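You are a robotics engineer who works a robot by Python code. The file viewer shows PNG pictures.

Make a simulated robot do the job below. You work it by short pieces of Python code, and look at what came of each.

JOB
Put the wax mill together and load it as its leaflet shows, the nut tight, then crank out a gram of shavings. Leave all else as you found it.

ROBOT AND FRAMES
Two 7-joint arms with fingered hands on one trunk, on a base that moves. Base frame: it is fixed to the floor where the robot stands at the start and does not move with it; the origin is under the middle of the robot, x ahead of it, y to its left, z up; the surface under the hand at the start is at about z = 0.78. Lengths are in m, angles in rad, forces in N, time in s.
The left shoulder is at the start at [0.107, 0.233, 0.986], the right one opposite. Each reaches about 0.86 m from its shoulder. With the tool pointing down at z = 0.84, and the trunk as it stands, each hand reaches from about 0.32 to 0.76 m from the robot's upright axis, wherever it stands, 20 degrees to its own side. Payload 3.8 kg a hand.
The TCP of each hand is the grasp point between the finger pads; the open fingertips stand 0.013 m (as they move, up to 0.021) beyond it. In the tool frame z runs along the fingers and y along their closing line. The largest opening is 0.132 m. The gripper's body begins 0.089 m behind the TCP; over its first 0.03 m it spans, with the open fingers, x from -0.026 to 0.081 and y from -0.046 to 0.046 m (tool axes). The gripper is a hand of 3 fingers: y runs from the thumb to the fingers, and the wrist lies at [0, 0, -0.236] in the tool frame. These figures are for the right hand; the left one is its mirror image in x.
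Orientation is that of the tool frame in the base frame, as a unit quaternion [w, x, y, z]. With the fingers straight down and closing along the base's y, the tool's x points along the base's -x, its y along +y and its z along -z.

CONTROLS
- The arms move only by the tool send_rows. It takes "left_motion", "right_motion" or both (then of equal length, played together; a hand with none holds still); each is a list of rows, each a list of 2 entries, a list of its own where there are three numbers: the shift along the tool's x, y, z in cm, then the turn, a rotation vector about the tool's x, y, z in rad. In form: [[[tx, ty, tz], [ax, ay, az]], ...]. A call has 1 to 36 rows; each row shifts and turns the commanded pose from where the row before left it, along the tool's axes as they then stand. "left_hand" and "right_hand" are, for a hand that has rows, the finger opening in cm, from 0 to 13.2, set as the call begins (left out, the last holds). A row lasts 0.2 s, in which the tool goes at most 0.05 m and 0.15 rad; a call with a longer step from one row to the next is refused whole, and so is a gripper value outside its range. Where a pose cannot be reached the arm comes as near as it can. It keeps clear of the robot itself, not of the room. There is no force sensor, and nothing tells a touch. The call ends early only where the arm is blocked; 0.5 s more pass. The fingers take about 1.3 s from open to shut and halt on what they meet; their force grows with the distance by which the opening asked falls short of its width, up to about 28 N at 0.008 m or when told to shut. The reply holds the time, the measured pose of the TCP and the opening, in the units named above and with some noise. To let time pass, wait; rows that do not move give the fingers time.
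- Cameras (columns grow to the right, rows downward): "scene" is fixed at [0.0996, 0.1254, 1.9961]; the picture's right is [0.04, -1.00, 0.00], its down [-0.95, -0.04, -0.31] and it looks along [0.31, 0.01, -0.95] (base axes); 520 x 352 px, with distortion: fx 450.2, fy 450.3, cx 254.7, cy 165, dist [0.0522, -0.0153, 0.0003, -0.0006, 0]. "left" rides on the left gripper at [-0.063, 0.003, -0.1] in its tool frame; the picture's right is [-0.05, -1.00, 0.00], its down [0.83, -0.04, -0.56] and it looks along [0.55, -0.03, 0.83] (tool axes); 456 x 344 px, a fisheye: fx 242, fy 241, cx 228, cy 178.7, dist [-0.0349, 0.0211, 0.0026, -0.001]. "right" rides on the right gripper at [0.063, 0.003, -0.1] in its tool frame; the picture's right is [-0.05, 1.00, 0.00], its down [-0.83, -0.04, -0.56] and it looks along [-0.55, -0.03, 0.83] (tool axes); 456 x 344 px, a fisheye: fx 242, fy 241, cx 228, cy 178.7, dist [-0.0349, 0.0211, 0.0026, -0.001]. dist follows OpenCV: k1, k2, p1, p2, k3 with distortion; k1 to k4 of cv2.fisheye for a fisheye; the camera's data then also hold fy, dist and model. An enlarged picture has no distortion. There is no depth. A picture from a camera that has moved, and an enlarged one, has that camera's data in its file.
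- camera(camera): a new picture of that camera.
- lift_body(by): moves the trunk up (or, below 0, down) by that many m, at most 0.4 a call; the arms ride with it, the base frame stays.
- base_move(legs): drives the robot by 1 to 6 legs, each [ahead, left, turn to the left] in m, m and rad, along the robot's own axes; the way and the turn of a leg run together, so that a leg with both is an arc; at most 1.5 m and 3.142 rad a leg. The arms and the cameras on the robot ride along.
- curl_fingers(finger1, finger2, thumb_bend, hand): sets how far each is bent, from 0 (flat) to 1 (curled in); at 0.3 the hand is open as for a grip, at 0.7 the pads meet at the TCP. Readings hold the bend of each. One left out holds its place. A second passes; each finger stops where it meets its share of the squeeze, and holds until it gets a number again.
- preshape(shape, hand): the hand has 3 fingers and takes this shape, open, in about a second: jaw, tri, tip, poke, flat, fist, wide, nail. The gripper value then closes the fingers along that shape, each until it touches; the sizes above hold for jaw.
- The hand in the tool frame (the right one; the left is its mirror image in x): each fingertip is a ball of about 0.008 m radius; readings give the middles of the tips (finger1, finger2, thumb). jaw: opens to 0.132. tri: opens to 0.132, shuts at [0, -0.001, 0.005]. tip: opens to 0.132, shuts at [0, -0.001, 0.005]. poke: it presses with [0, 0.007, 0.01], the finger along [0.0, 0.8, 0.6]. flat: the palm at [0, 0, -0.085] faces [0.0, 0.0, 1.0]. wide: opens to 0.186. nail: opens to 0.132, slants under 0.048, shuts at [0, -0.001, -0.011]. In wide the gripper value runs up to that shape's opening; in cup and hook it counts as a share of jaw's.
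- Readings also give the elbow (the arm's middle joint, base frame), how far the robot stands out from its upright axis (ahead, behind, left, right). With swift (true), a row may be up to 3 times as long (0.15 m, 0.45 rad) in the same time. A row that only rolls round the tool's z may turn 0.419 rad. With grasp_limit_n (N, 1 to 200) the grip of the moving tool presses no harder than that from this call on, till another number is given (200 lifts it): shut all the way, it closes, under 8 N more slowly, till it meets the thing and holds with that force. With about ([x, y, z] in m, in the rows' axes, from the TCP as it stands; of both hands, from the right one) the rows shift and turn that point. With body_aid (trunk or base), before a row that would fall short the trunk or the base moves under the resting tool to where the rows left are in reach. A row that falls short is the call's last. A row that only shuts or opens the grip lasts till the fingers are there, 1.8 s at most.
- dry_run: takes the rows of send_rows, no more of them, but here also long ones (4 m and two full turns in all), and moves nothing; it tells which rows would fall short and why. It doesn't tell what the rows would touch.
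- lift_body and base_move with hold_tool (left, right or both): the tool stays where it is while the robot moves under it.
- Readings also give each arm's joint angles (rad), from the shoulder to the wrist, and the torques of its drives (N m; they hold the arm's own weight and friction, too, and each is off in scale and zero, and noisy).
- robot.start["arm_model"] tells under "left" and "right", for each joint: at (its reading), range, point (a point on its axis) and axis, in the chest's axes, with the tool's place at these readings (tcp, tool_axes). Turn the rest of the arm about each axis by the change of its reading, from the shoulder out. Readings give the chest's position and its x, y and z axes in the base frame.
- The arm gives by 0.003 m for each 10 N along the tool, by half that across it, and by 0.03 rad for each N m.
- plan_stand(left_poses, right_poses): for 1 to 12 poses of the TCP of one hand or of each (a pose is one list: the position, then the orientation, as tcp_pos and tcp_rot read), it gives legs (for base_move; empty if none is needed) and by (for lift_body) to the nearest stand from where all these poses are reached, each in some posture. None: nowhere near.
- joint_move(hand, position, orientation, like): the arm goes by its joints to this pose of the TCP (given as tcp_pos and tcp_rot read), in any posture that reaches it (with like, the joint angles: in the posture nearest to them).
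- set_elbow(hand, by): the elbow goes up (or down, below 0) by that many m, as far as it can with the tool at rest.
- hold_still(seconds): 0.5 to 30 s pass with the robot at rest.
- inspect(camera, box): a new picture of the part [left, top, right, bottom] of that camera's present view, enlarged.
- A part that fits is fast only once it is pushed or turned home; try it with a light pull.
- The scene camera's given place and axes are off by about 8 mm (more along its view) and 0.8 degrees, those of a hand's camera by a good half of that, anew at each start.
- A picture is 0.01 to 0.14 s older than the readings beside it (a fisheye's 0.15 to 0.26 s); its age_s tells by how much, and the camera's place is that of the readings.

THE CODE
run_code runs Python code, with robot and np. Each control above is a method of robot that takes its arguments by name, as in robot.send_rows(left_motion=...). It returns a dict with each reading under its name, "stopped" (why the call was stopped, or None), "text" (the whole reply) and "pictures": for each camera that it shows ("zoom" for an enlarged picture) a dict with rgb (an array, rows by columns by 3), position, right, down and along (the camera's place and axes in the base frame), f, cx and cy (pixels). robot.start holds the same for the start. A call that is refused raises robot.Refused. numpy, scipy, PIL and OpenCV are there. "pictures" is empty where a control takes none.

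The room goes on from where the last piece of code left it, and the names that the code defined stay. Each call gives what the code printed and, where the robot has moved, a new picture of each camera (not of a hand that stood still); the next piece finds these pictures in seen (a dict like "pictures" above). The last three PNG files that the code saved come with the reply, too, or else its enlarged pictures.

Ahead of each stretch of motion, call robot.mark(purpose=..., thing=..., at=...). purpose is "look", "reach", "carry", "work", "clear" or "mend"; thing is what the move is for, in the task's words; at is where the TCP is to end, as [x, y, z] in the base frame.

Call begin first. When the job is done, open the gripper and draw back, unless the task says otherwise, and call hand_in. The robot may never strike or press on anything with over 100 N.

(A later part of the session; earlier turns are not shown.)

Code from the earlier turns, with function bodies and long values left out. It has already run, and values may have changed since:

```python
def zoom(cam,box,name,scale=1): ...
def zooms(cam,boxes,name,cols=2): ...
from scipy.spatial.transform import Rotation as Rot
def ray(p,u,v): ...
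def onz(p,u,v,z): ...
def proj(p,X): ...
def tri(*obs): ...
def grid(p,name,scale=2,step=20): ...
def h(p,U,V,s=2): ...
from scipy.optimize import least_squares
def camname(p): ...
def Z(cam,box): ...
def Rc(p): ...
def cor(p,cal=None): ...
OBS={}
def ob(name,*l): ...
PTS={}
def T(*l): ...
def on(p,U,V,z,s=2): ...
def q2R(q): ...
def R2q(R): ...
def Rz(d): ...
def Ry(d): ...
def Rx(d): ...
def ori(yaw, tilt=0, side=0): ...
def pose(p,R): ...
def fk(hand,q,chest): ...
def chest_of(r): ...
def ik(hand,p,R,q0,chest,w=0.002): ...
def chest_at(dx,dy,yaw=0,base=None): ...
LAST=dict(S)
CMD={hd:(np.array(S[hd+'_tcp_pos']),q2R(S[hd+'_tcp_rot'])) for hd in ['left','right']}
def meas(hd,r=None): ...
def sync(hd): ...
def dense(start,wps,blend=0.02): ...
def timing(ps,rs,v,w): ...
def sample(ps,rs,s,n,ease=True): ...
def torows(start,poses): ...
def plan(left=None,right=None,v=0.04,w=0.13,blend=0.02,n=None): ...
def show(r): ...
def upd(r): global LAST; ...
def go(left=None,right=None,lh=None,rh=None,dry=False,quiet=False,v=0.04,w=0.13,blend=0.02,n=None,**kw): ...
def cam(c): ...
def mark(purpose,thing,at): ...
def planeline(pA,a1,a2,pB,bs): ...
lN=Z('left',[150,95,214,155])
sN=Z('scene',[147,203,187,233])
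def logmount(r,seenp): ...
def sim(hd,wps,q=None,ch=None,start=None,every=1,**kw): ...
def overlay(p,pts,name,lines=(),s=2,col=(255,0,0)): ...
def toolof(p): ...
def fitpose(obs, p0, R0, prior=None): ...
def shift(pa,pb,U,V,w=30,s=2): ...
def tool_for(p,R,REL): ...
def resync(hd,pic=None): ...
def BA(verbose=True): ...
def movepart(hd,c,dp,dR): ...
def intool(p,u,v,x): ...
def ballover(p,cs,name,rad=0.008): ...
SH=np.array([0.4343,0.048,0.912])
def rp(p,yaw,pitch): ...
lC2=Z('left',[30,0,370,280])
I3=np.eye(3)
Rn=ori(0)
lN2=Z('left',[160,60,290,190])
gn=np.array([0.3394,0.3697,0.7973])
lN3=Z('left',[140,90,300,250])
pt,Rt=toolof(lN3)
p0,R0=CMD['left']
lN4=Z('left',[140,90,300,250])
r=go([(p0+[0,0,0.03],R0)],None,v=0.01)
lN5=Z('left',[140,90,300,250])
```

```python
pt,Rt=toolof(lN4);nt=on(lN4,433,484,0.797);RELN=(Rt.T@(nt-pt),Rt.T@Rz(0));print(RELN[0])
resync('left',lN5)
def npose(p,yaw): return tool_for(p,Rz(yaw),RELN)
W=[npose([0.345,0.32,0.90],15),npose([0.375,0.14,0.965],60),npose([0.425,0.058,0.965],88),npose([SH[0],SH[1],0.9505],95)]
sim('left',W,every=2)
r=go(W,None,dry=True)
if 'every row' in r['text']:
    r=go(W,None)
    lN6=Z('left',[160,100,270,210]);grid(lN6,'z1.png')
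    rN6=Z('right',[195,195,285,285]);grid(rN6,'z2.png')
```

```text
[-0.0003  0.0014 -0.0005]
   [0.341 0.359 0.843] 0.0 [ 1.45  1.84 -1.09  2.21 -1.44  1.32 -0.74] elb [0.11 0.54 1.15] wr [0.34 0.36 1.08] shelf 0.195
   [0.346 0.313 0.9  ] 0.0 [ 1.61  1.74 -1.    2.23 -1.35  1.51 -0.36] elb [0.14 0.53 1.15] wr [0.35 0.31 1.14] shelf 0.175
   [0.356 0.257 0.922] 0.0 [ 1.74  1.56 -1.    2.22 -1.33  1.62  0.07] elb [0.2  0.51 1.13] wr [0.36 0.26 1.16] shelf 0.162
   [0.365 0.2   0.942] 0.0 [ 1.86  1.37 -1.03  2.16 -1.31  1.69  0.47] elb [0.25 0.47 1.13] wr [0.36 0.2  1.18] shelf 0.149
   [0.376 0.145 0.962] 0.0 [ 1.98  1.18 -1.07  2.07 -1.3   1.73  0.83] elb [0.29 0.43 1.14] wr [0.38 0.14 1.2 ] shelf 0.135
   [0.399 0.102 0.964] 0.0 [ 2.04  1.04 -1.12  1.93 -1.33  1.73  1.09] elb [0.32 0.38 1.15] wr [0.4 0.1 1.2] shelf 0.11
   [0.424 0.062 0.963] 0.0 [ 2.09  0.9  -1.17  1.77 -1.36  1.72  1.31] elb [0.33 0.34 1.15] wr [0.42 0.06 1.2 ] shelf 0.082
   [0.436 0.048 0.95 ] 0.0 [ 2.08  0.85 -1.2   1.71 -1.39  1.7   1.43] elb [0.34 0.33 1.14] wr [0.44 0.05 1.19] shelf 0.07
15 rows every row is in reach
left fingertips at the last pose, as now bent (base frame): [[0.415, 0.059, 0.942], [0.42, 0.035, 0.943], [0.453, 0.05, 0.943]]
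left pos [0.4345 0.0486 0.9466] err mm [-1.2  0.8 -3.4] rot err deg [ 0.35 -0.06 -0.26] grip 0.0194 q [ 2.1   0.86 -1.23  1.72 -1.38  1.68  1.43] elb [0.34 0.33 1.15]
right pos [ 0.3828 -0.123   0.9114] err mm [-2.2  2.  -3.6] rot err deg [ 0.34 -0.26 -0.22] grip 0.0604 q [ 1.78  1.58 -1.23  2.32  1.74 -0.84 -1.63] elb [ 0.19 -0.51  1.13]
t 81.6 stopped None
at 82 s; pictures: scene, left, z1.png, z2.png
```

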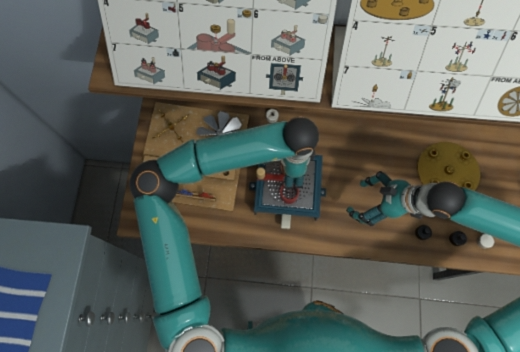

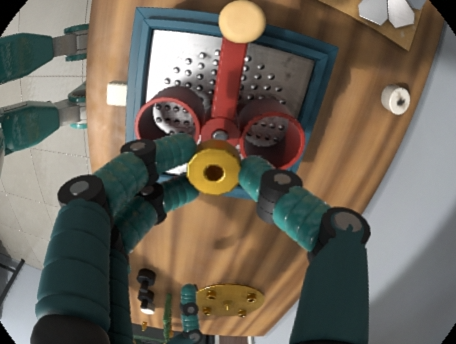

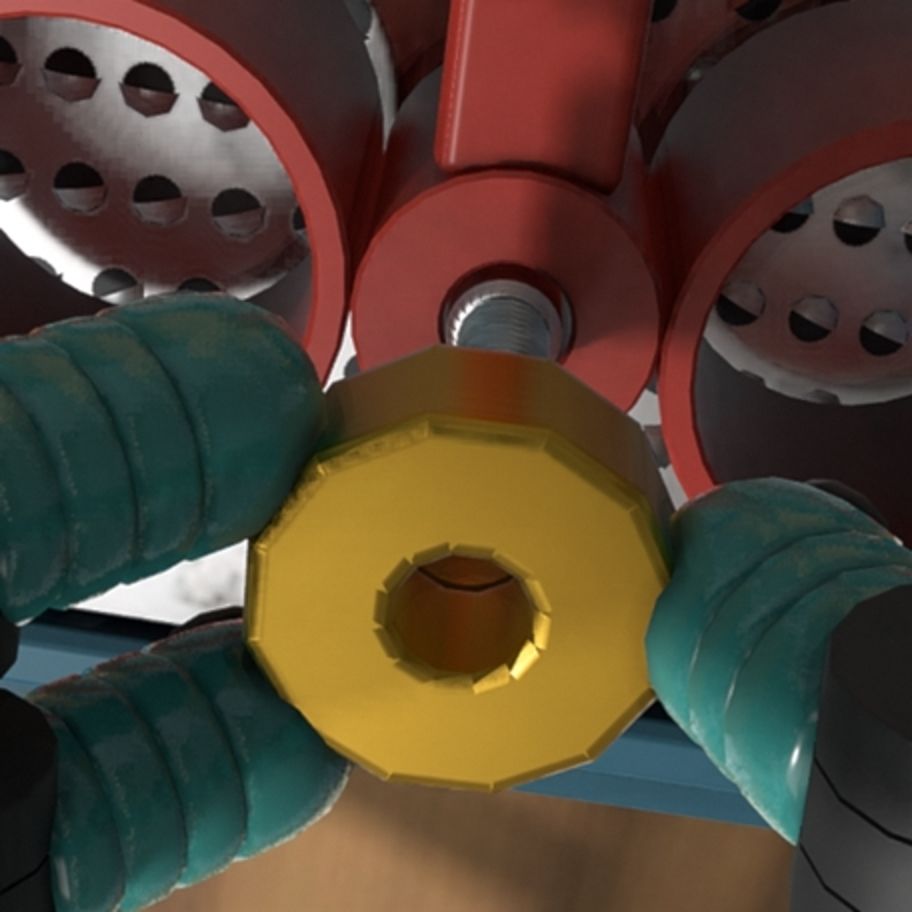

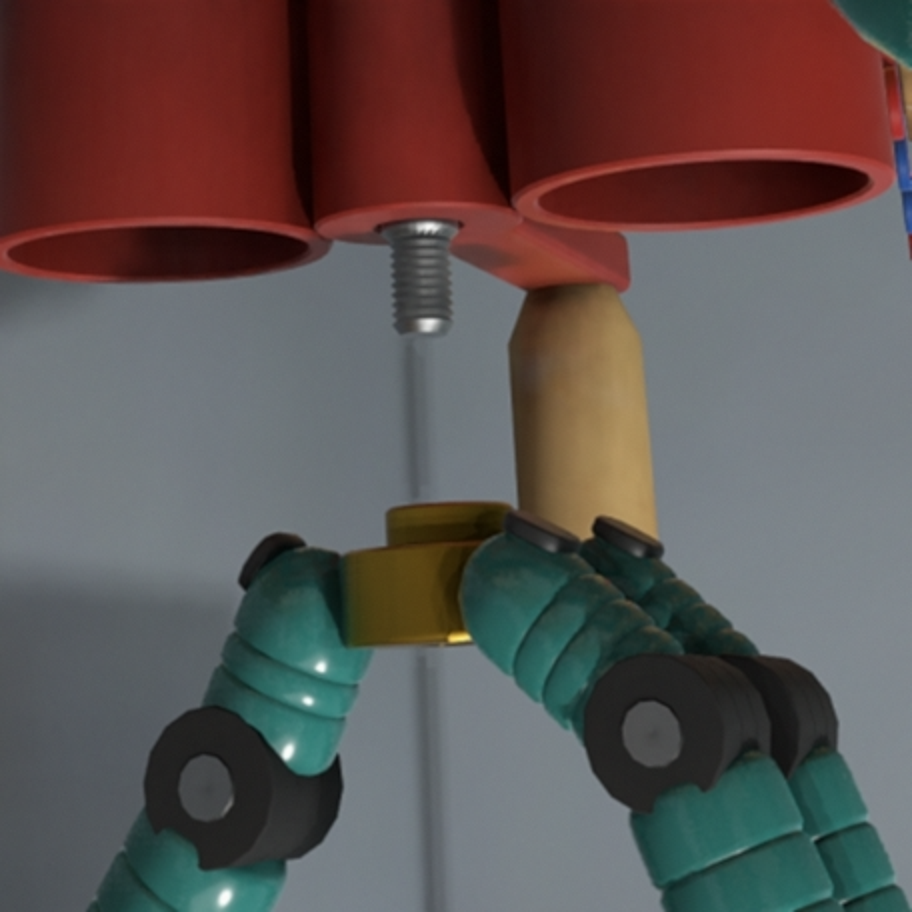

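```python
n_=T((lN6,463,617),(rN6,454,646));s_=T((lN6,507,322),(rN6,419,229));print(n_,s_)
pt,Rt=toolof(lN6);print('by grip',pt+Rt@RELN[0],pt)
zs=s_[0][2];zn=n_[0][2]
print('left only',on(lN6,463,617,zn),on(lN6,507,322,zs))
def ony(p,U,V,y):
    o,d=ray(cor(p),*h(p,U,V)[1:]);return o+d*(y-o[1])/d[1]
print('right',ony(rN6,454,646,n_[0][1]),ony(rN6,451,506,n_[0][1]),ony(rN6,423,330,s_[0][1]),ony(rN6,419,229,s_[0][1]))
print(np.degrees(Rot.from_matrix(Rt@ori(95).T).as_rotvec()))
```

```text
(array([0.4338, 0.0505, 0.9498]), [0.0014, 0.0014]) (array([0.4356, 0.0485, 0.8991]), [0.0011, 0.0011])
by grip [0.4323 0.0497 0.9479] [0.4337 0.0495 0.9474]
left only [0.4325 0.0511 0.9498] [0.4346 0.0489 0.8991]
right [0.4352 0.0505 0.9501] [0.4348 0.0505 0.9337] [0.4368 0.0485 0.9122] [0.4368 0.0485 0.8992]
[ 0.5072 -0.2045  0.0086]
at 82 s; pictures: none, as the robot has not moved
```

```python
cn=np.array([0.433,0.050,0.932]);dR=Rx(-0.45)@Ry(0.15);d=np.array([0.0019,-0.002,0])
W=[movepart('left',cn,d+[0,0,-0.009],dR),movepart('left',cn,d+[0,0,-0.0175],dR)]
r=go(W,None,v=0.007,blend=0.003)
lN7=Z('left',[160,100,270,210]);grid(lN7,'z1.png')
rN7=Z('right',[205,195,275,265]);grid(rN7,'z2.png')
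```

```text
left pos [0.4375 0.0481 0.9301] err mm [-0.2  2.2 -2.4] rot err deg [ 0.3   0.25 -0.26] grip 0.0196 q [ 2.07  0.85 -1.24  1.72 -1.4   1.65  1.43] elb [0.34 0.33 1.14]
right pos [ 0.3829 -0.1231  0.9113] err mm [-2.1  1.9 -3.7] rot err deg [ 0.23 -0.3  -0.32] grip 0.0604 q [ 1.78  1.58 -1.23  2.32  1.74 -0.84 -1.63] elb [ 0.19 -0.51  1.13]
t 82.6 stopped None
at 83 s; pictures: scene, left, z1.png, z2.png
```

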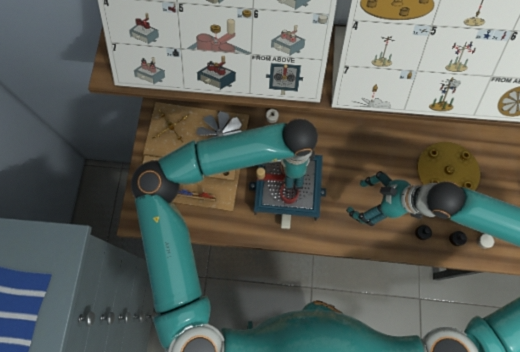

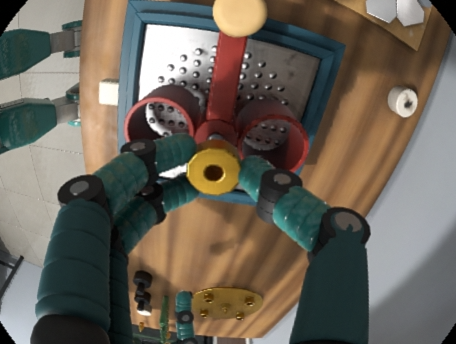

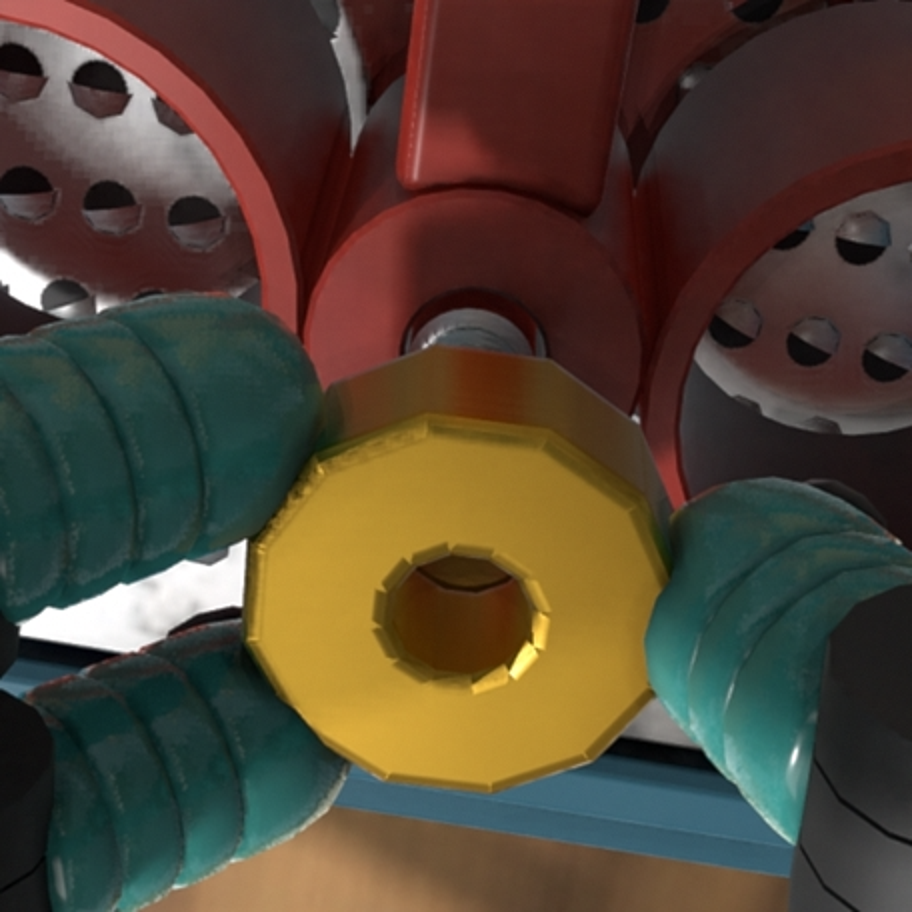

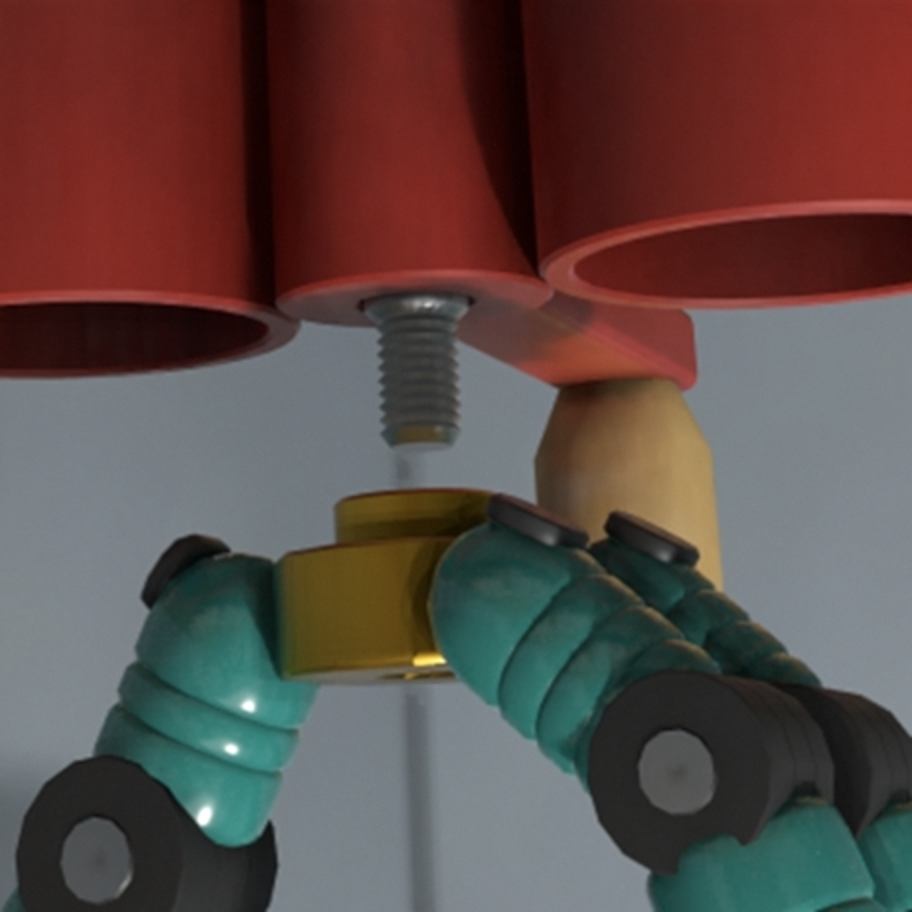

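```python
def circ(p,uvs,z,rad=None):
    P=np.array([on(p,U,V,z)[:2] for U,V in uvs])
    s=least_squares(lambda x:np.linalg.norm(P-x[:2],axis=1)-(rad or x[2]),np.r_[P.mean(0),0.01]);return s.x,np.abs(s.fun).max().round(5)
hubpts=[(307,335),(330,262),(400,203),(470,188),(560,205),(615,255),(643,335),(641,390)]
print('right',ony(rN7,421,674,0.0485),ony(rN7,419,497,0.0485),ony(rN7,420,442,0.0485),ony(rN7,417,298,0.0485))
zn=ony(rN7,421,674,0.0485)[2];zs=ony(rN7,417,298,0.0485)[2]
for dz in [0,-0.0015]:
    print(circ(lN7,hubpts,zs+dz-0.0003),on(lN7,463,617,zn+dz), circ(lN7,[(430,415),(549,428),(641,489),(670,590),(588,762),(494,792),(388,780),(247,640),(247,538),(316,455)],zn+dz-0.0005))
pt,Rt=toolof(lN7);print('by grip',pt+Rt@RELN[0],pt,np.degrees(Rot.from_matrix(Rt@ori(95).T).as_rotvec()))
```

```text
right [0.4378 0.0485 0.9335] [0.4373 0.0485 0.9174] [0.437  0.0485 0.9122] [0.4367 0.0485 0.8984]
(array([0.4357, 0.05  , 0.0129]), np.float64(0.00024)) [0.4363 0.0487 0.9335] (array([0.4362, 0.0485, 0.0137]), np.float64(0.00072))
(array([0.4357, 0.0493, 0.0131]), np.float64(0.00024)) [0.4364 0.0477 0.932 ] (array([0.4362, 0.0475, 0.0139]), np.float64(0.00073))
by grip [0.4361 0.0473 0.9317] [0.4375 0.0471 0.9312] [-0.0859  0.1625 -0.1157]
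at 83 s; pictures: none, as the robot has not moved
```

```python
lN8=Z('left',[180,112,252,184]);grid(lN8,'z1.png')
rN8=Z('right',[213,205,263,255]);grid(rN8,'z2.png')
pt,Rt=toolof(lN8);print(pt,toolof(lN7)[0])
print(circ(lN6,[(510,171),(352,310),(660,315),(390,215),(620,215)],0.8981))
```

```text
[0.4375 0.0471 0.9312] [0.4375 0.0471 0.9312]
(array([0.4345, 0.0487, 0.0131]), np.float64(0.00016))
at 83 s; pictures: z1.png, z2.png
```

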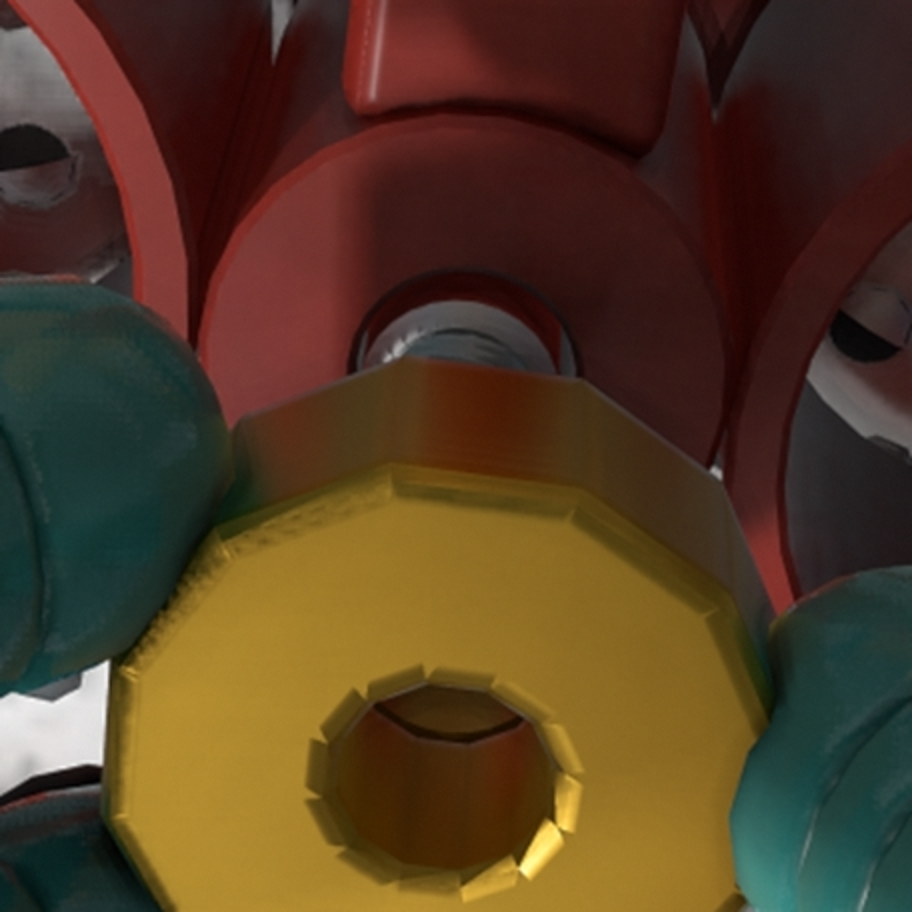

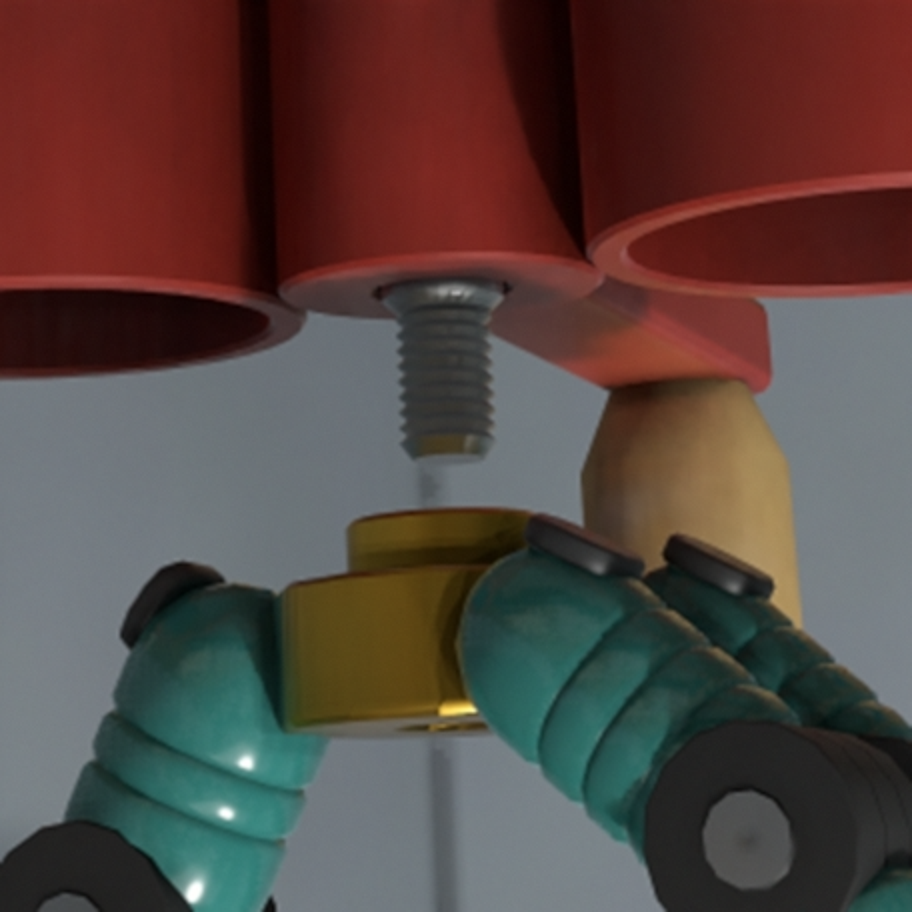

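```python
r=upd(robot.hold_still(seconds=0.5))
lN9=Z('left',[180,112,252,184]);grid(lN9,'z1.png')
rN9=Z('right',[213,205,263,255]);grid(rN9,'z2.png')
print(toolof(lN9)[0],toolof(lN8)[0],r['left_tcp_pos'])
print(shift(lN8,lN9,460,130,60),shift(lN8,lN9,440,780,60),shift(rN8,rN9,380,540,60),shift(rN8,rN9,440,400,60))
```

```text
[0.4374 0.0468 0.9311] [0.4375 0.0471 0.9312] [0.4374, 0.0478, 0.93]
(np.int64(-27), np.int64(17), 0.78) (np.int64(0), np.int64(0), 0.98) (np.int64(-1), np.int64(-9), 0.99) (np.int64(0), np.int64(0), 0.99)
at 83 s; pictures: scene, z1.png, z2.png
```

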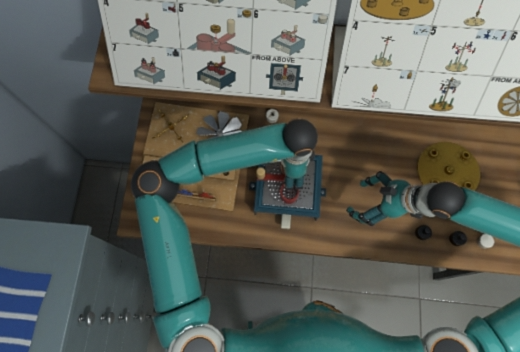

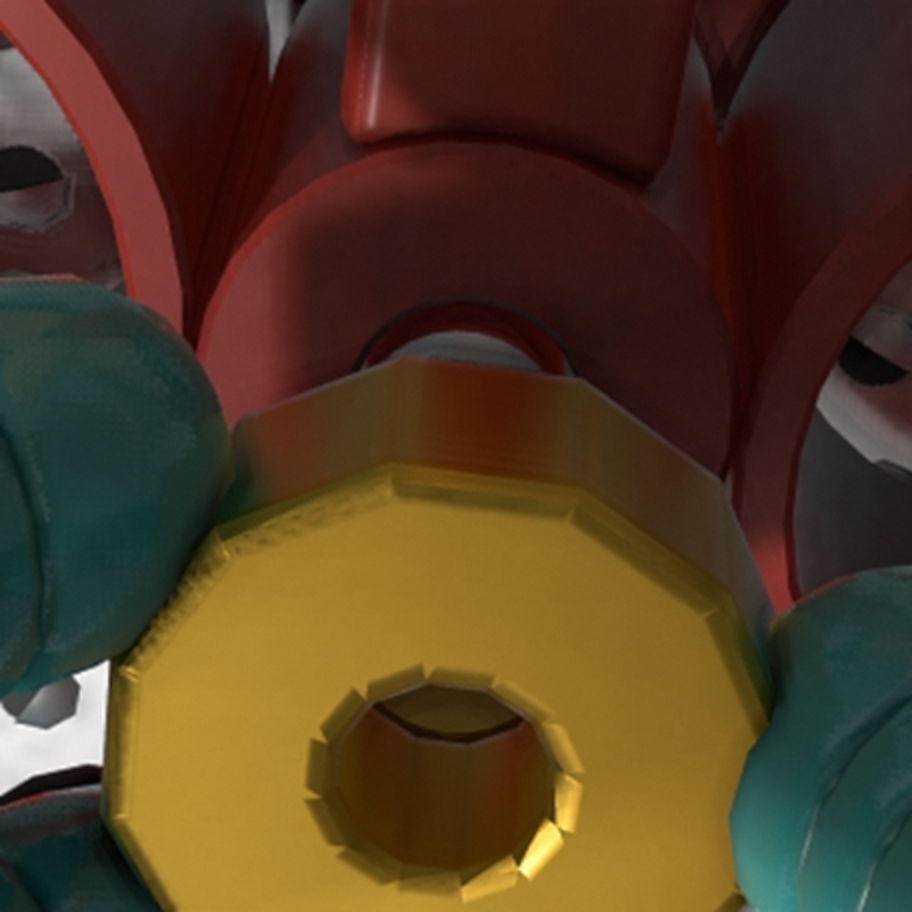

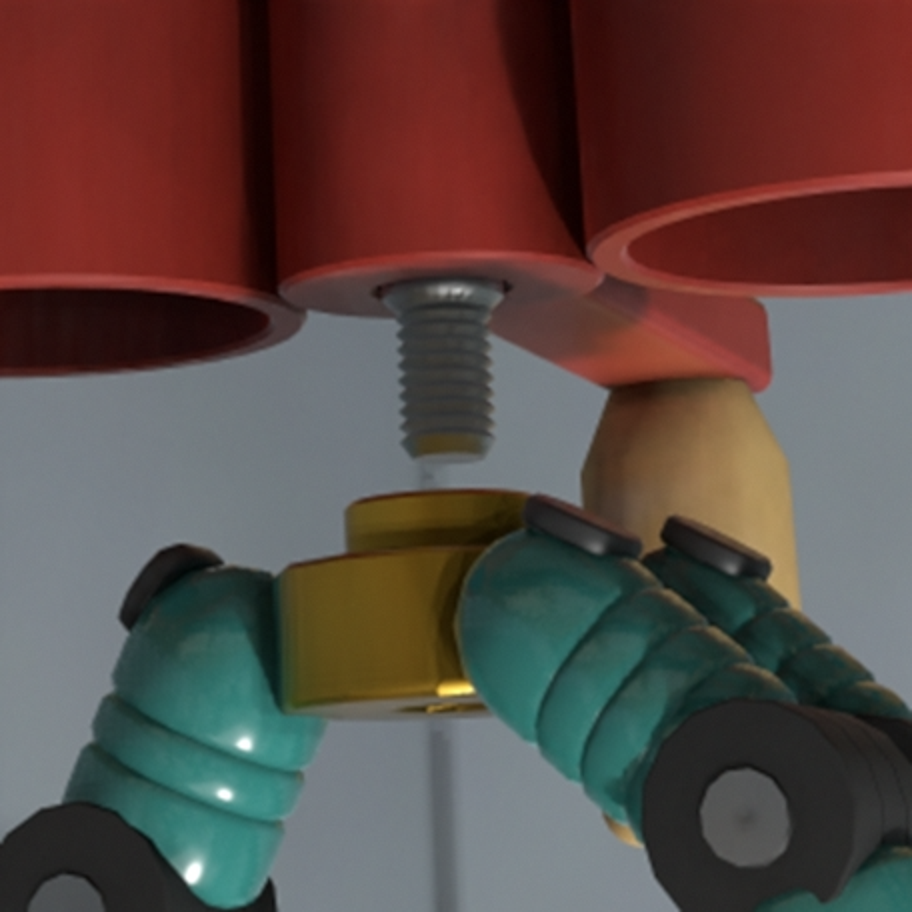

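```python
print('right',ony(rN9,447,707,0.0485),ony(rN9,442,502,0.0485),ony(rN9,449,454,0.0485),ony(rN9,443,285,0.0485))
zn=ony(rN9,447,707,0.0485)[2];zs=ony(rN9,443,285,0.0485)[2]
hp=[(200,345),(245,232),(340,162),(460,141),(580,162),(680,240),(725,330),(735,400)]
for dz in [0,-0.001]:
    print(circ(lN9,hp,zs+dz-0.0003),circ(lN9,[(357,368),(400,318),(465,301),(530,320),(574,372)],zs+dz),on(lN9,444,782,zn+dz))
pt,Rt=toolof(lN9);print('by grip',pt+Rt@RELN[0],pt,np.degrees(Rot.from_matrix(Rt@ori(95).T).as_rotvec()))
```

```text
right [0.4379 0.0485 0.9321] [0.4376 0.0485 0.9161] [0.4368 0.0485 0.9123] [0.4367 0.0485 0.8985]
(array([0.4356, 0.0482, 0.0132]), np.float64(0.00017)) (array([0.4357, 0.0477, 0.0057]), np.float64(1e-05)) [0.4362 0.0476 0.9321]
(array([0.4356, 0.0477, 0.0133]), np.float64(0.00017)) (array([0.4357, 0.0472, 0.0057]), np.float64(1e-05)) [0.4362 0.0469 0.9311]
by grip [0.436  0.047  0.9316] [0.4374 0.0468 0.9311] [-0.0993  0.1485 -0.1274]
at 83 s; pictures: none, as the robot has not moved
```

```python
def goz(left=None,right=None,nz=1,**kw):
    # like go, with resting rows at the end so that the pictures are settled
    v=kw.pop('v',0.04);w=kw.pop('w',0.13);blend=kw.pop('blend',0.02);n=kw.pop('n',None);quiet=kw.pop('quiet',False);lh=kw.pop('lh',None);rh=kw.pop('rh',None)
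    PL=plan(left,right,v,w,blend,n);a={hd+'_motion':torows(CMD[hd],P+[P[-1]]*nz) for hd,P in PL.items()}
    if lh is not None: a['left_hand']=lh
    if rh is not None: a['right_hand']=rh
    r=upd(robot.send_rows(**a,**kw))
    for hd,P in PL.items(): CMD[hd]=P[-1]
    if not quiet or r['stopped']: show(r)
    return r
d=np.array([-0.0006,0.0001,0])
W=[movepart('left',cn,d+[0,0,-0.002],I3),movepart('left',cn,d+[0,0,-0.0062],I3)]
r=goz(W,None,v=0.003,blend=0.001,nz=2)
lNa=Z('left',[180,112,252,184]);grid(lNa,'z1.png')
rNa=Z('right',[213,205,263,255]);grid(rNa,'z2.png')
print(toolof(lNa)[0],r['left_fingertips'])
```

```text
left pos [0.4369 0.0462 0.9246] err mm [-0.2  0.2 -1.7] rot err deg [ 0.3   0.09 -0.26] grip 0.0196 q [ 2.06  0.85 -1.25  1.72 -1.41  1.64  1.43] elb [0.34 0.33 1.13]
right pos [ 0.3828 -0.123   0.9113] err mm [-2.2  2.  -3.7] rot err deg [ 0.31 -0.28 -0.14] grip 0.0604 q [ 1.78  1.58 -1.23  2.32  1.74 -0.84 -1.63] elb [ 0.19 -0.51  1.13]
t 84.2 stopped None
[0.4366 0.0458 0.9241] [[-0.0119, 0.0168, 0.005], [0.012, 0.0152, 0.0053], [0.0003, -0.0191, 0.0031]]
at 84 s; pictures: scene, left, z1.png, z2.png
```

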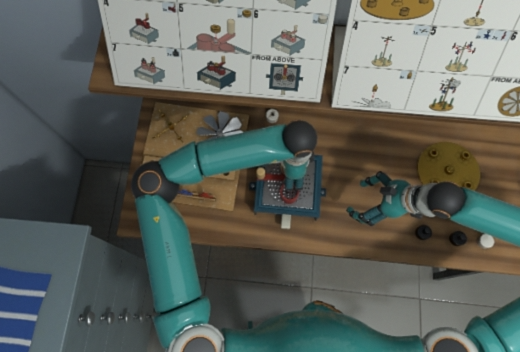

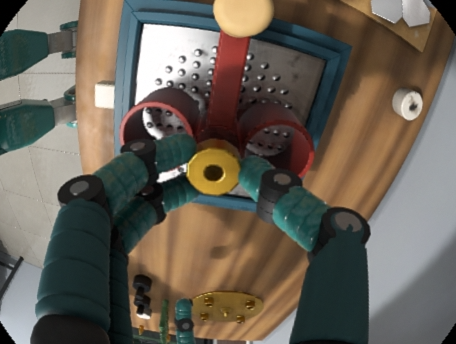

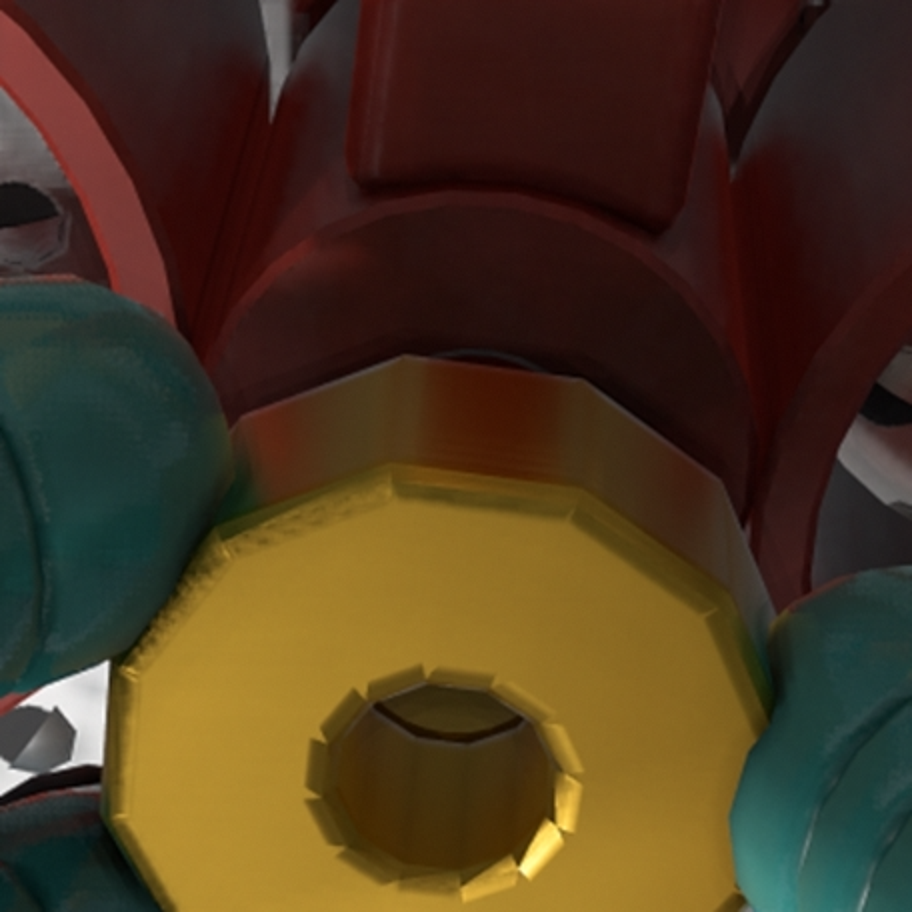

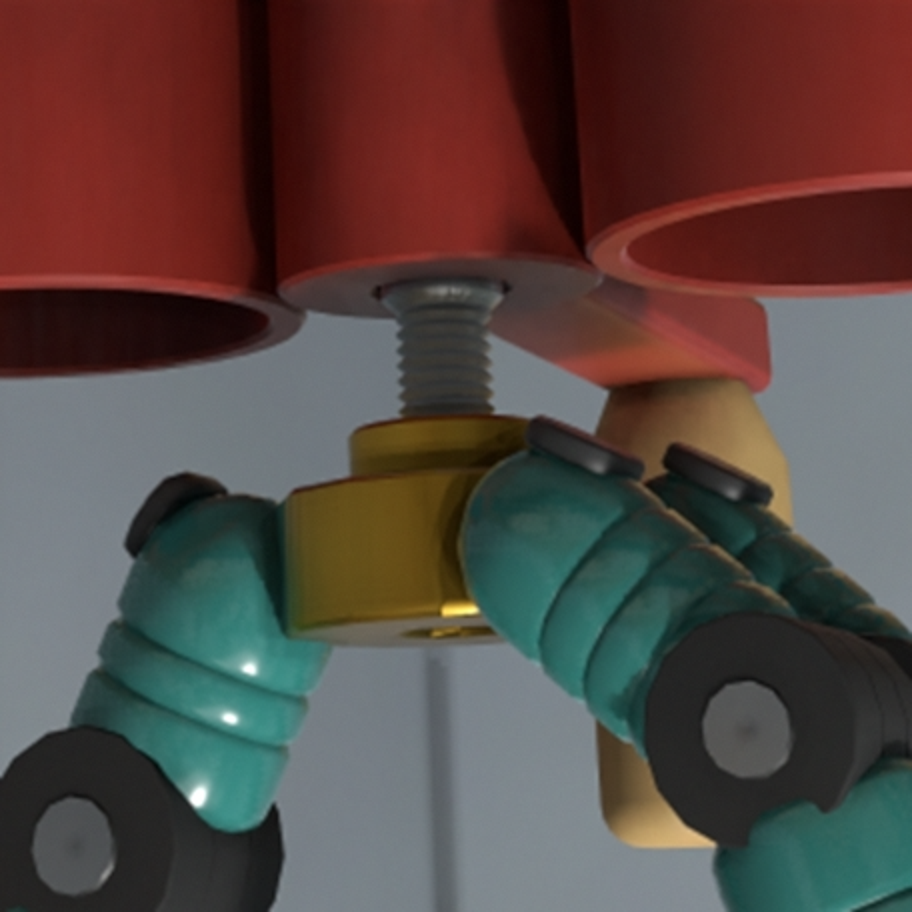

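```python
r=goz([movepart('left',cn,[0,0.0003,-0.0035],I3)],None,v=0.002,nz=2)
lNb=Z('left',[180,112,252,184]);grid(lNb,'z1.png')
rNb=Z('right',[213,205,263,255]);grid(rNb,'z2.png')
print(toolof(lNb)[0],r['left_fingertips'],shift(rNa,rNb,340,480,50),shift(lNa,lNb,440,780,60))
```

```text
left pos [0.4372 0.0477 0.9201] err mm [ 0.1  1.4 -2.7] rot err deg [ 0.3   0.25 -0.26] grip 0.0196 q [ 2.06  0.85 -1.25  1.73 -1.41  1.64  1.43] elb [0.34 0.33 1.13]
right pos [ 0.3829 -0.123   0.9113] err mm [-2.1  2.  -3.7] rot err deg [ 0.26 -0.28 -0.41] grip 0.0604 q [ 1.78  1.58 -1.23  2.32  1.74 -0.84 -1.63] elb [ 0.19 -0.51  1.13]
t 85.1 stopped None
[0.4358 0.0458 0.9206] [[-0.0119, 0.0168, 0.005], [0.012, 0.0152, 0.0053], [0.0003, -0.0191, 0.0031]] (np.int64(-3), np.int64(-25), 0.84) (np.int64(0), np.int64(-3), 0.67)
at 85 s; pictures: scene, left, z1.png, z2.png
```

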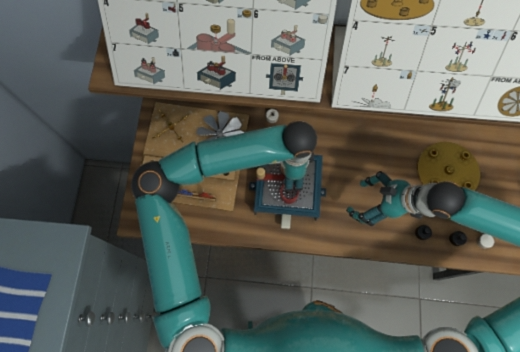

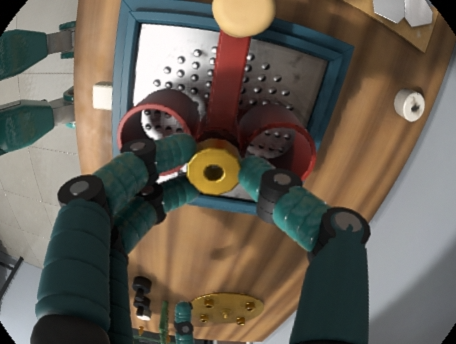

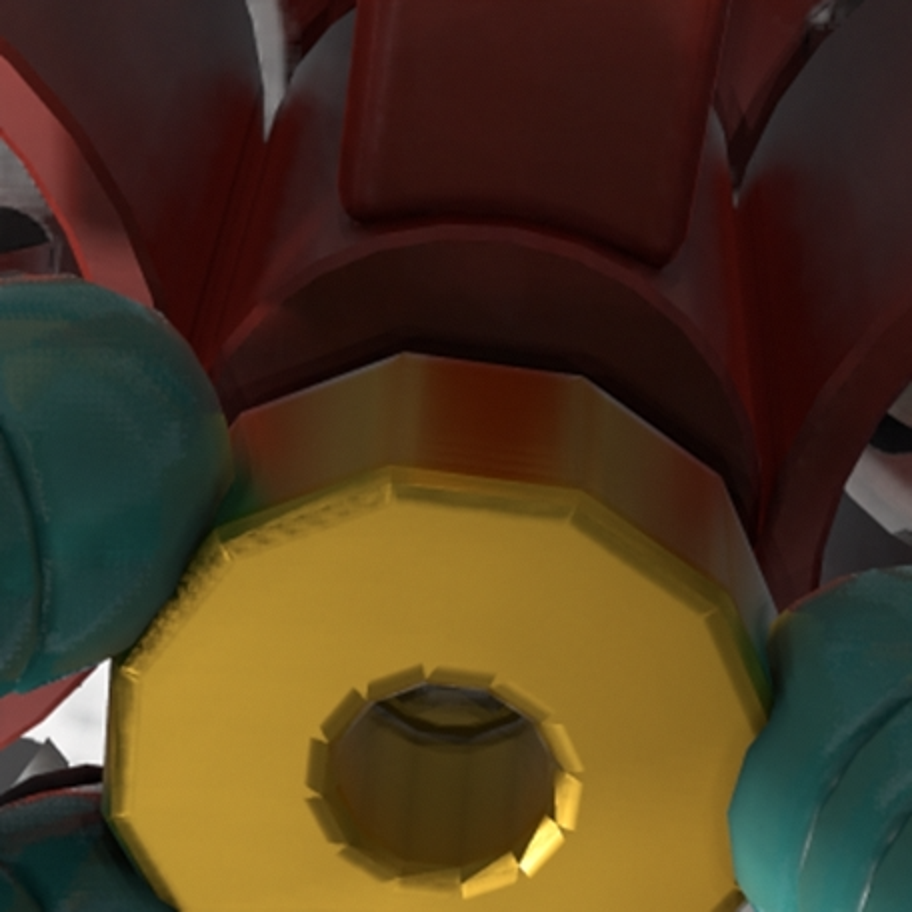

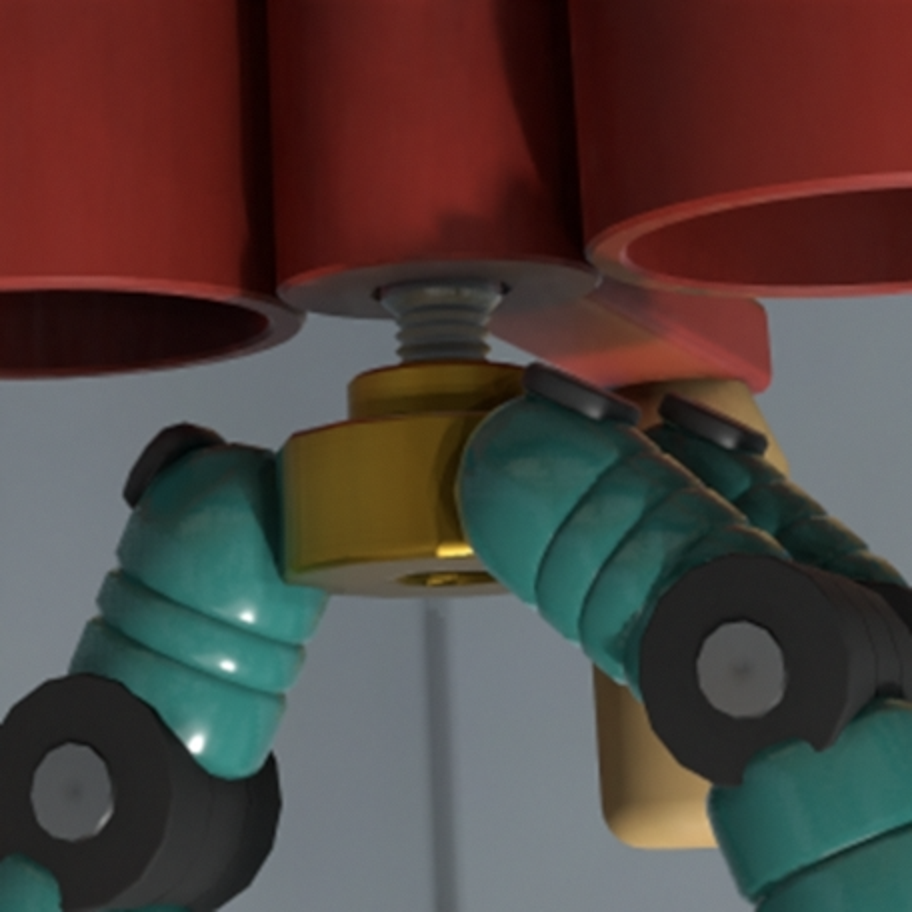

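```python
r=goz([movepart('left',cn,[0,0,-0.003],I3)],None,v=0.002,nz=2)
lNc=Z('left',[180,112,252,184]);grid(lNc,'z1.png')
rNc=Z('right',[213,205,263,255]);grid(rNc,'z2.png')
print(toolof(lNc)[0],r['left_fingertips'],shift(rNb,rNc,340,430,50),shift(lNb,lNc,440,780,60),r['left_joint torques'])
```

```text
left pos [0.4354 0.0466 0.919 ] err mm [-1.7  0.3 -0.8] rot err deg [ 0.3   0.09 -0.26] grip 0.0195 q [ 2.05  0.85 -1.25  1.73 -1.42  1.64  1.43] elb [0.34 0.33 1.13]
right pos [ 0.3826 -0.123   0.9113] err mm [-2.4  2.  -3.7] rot err deg [ 0.31 -0.28 -0.14] grip 0.0604 q [ 1.78  1.58 -1.23  2.32  1.74 -0.84 -1.63] elb [ 0.19 -0.51  1.13]
t 86.0 stopped None
[0.4368 0.0465 0.9196] [[-0.0119, 0.0168, 0.005], [0.0117, 0.0149, 0.0039], [0.0003, -0.0191, 0.0031]] (np.int64(-1), np.int64(-1), 1.0) (np.int64(-1), np.int64(4), 0.98) [16.27, 2.2, 7.4, -0.27, 0.06, 0.06, 0.12]
at 86 s; pictures: scene, z1.png, z2.png
```

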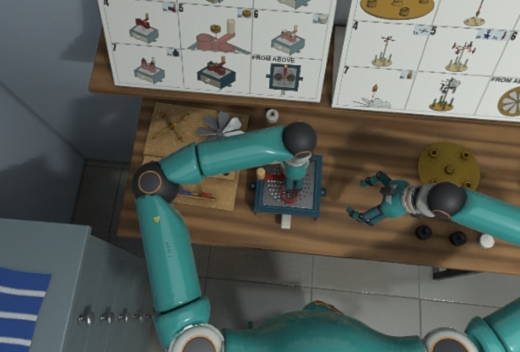

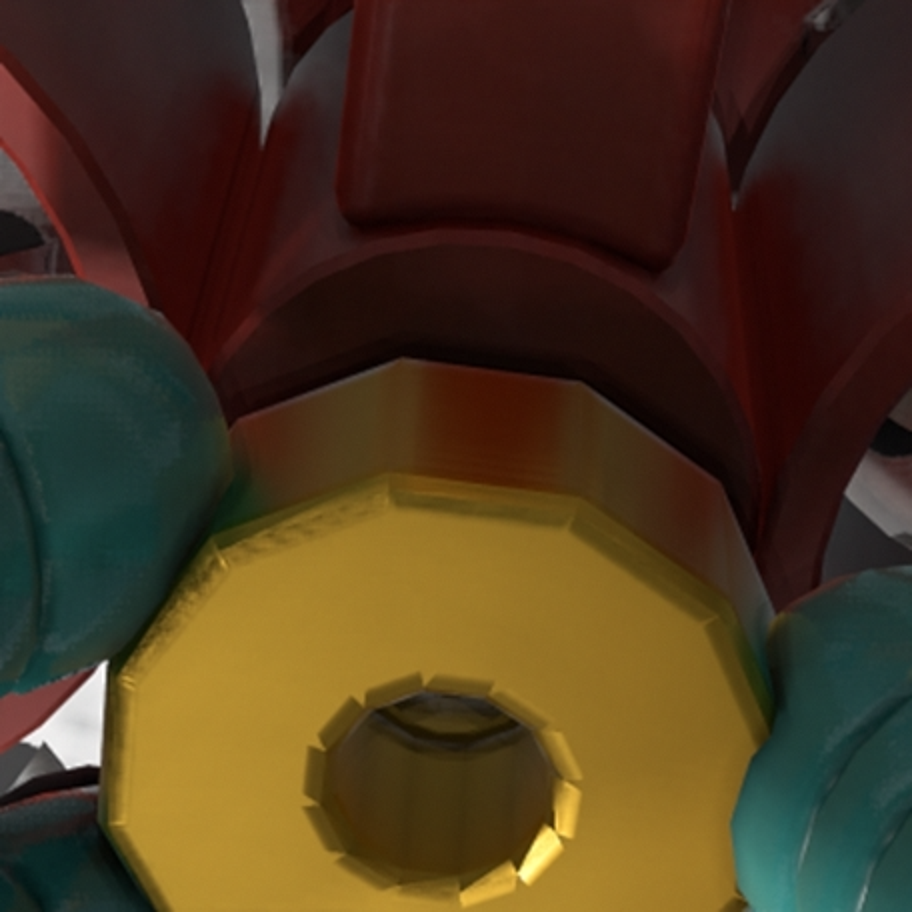

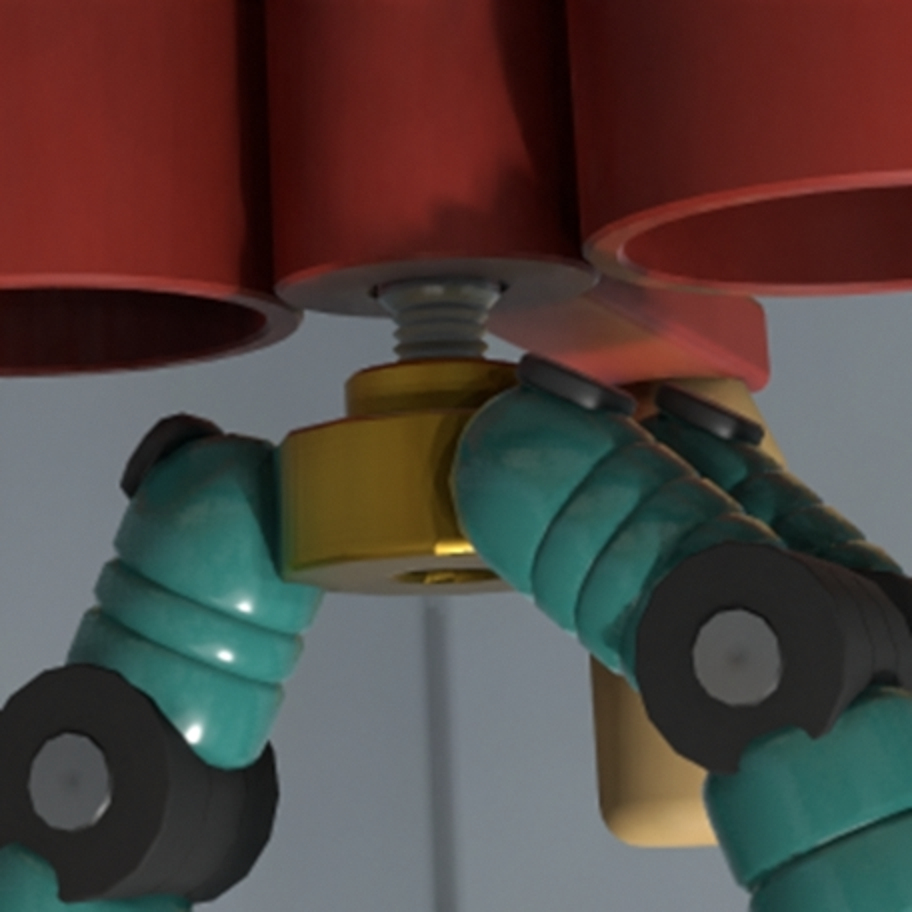

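```python
NA=np.array([-0.0003,0.0014,0.0])
def roll(hd,ang,dz=0,about=None,step=0.35,nz=0,lh=None,dry=False,**kw):
    n=int(np.ceil(abs(ang)/step+0.6));wt=np.ones(n);wt[0]=0.7;wt[-1]=0.7;wt=wt/wt.sum()
    rows=[[[0,0,float(dz*100*w_)],[0,0,float(ang*w_)]] for w_ in wt]+[[[0,0,0],[0,0,0]]]*nz
    a_={hd+'_motion':rows}
    if about is not None: a_['about']=[float(x) for x in about]
    if dry: return robot.dry_run(**a_)
    if lh is not None: a_[hd+'_hand']=lh
    r=upd(robot.send_rows(**a_,**kw))
    p,R=CMD[hd];ab=np.zeros(3) if about is None else np.array(about);R2=R@Rot.from_rotvec([0,0,ang]).as_matrix()
    CMD[hd]=(p+R@ab-R2@ab+R[:,2]*dz,R2)
    if r['stopped']: print('STOPPED',r['stopped'])
    return r
print(roll('left',np.radians(240),about=NA,dry=True)['text'])
mark('work','nut',CMD['left'][0]-[0,0,0.005])
try:
    r=roll('left',np.radians(240),about=NA,nz=1,step=0.3)
except robot.Refused as e:
    print('refused',e)
show(LAST)
lNd=Z('left',[180,112,252,184]);grid(lNd,'z1.png')
rNd=Z('right',[213,205,263,255]);grid(rNd,'z2.png')
print(toolof(lNd)[0],LAST['left_fingertips'],LAST['left_joint torques'])
```

```text
every row is in reach
left fingertips at the last pose, as now bent (base frame): [[0.434, 0.028, 0.912], [0.452, 0.043, 0.913], [0.423, 0.064, 0.913]]
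left pos [0.4343 0.0487 0.9181] err mm [-0.8  0.9 -1.7] rot err deg [ 0.24 -0.28 -0.04] grip 0.0204 q [ 1.94  0.82 -1.11  1.74 -1.5   1.73 -2.74] elb [0.35 0.33 1.1 ]
right pos [ 0.3829 -0.1231  0.911 ] err mm [-2.1  1.9 -4. ] rot err deg [ 0.31 -0.28 -0.14] grip 0.0604 q [ 1.77  1.57 -1.23  2.32  1.73 -0.83 -1.63] elb [ 0.2  -0.51  1.14]
t 89.4 stopped None
[0.4346 0.0483 0.9186] [[-0.0119, 0.018, 0.0048], [0.0121, 0.0163, 0.0048], [0.0001, -0.0185, 0.0039]] [15.77, 3.1, 7.54, 0.39, 0.12, 0.05, 0.08]
at 89 s; pictures: scene, left, z1.png, z2.png
```

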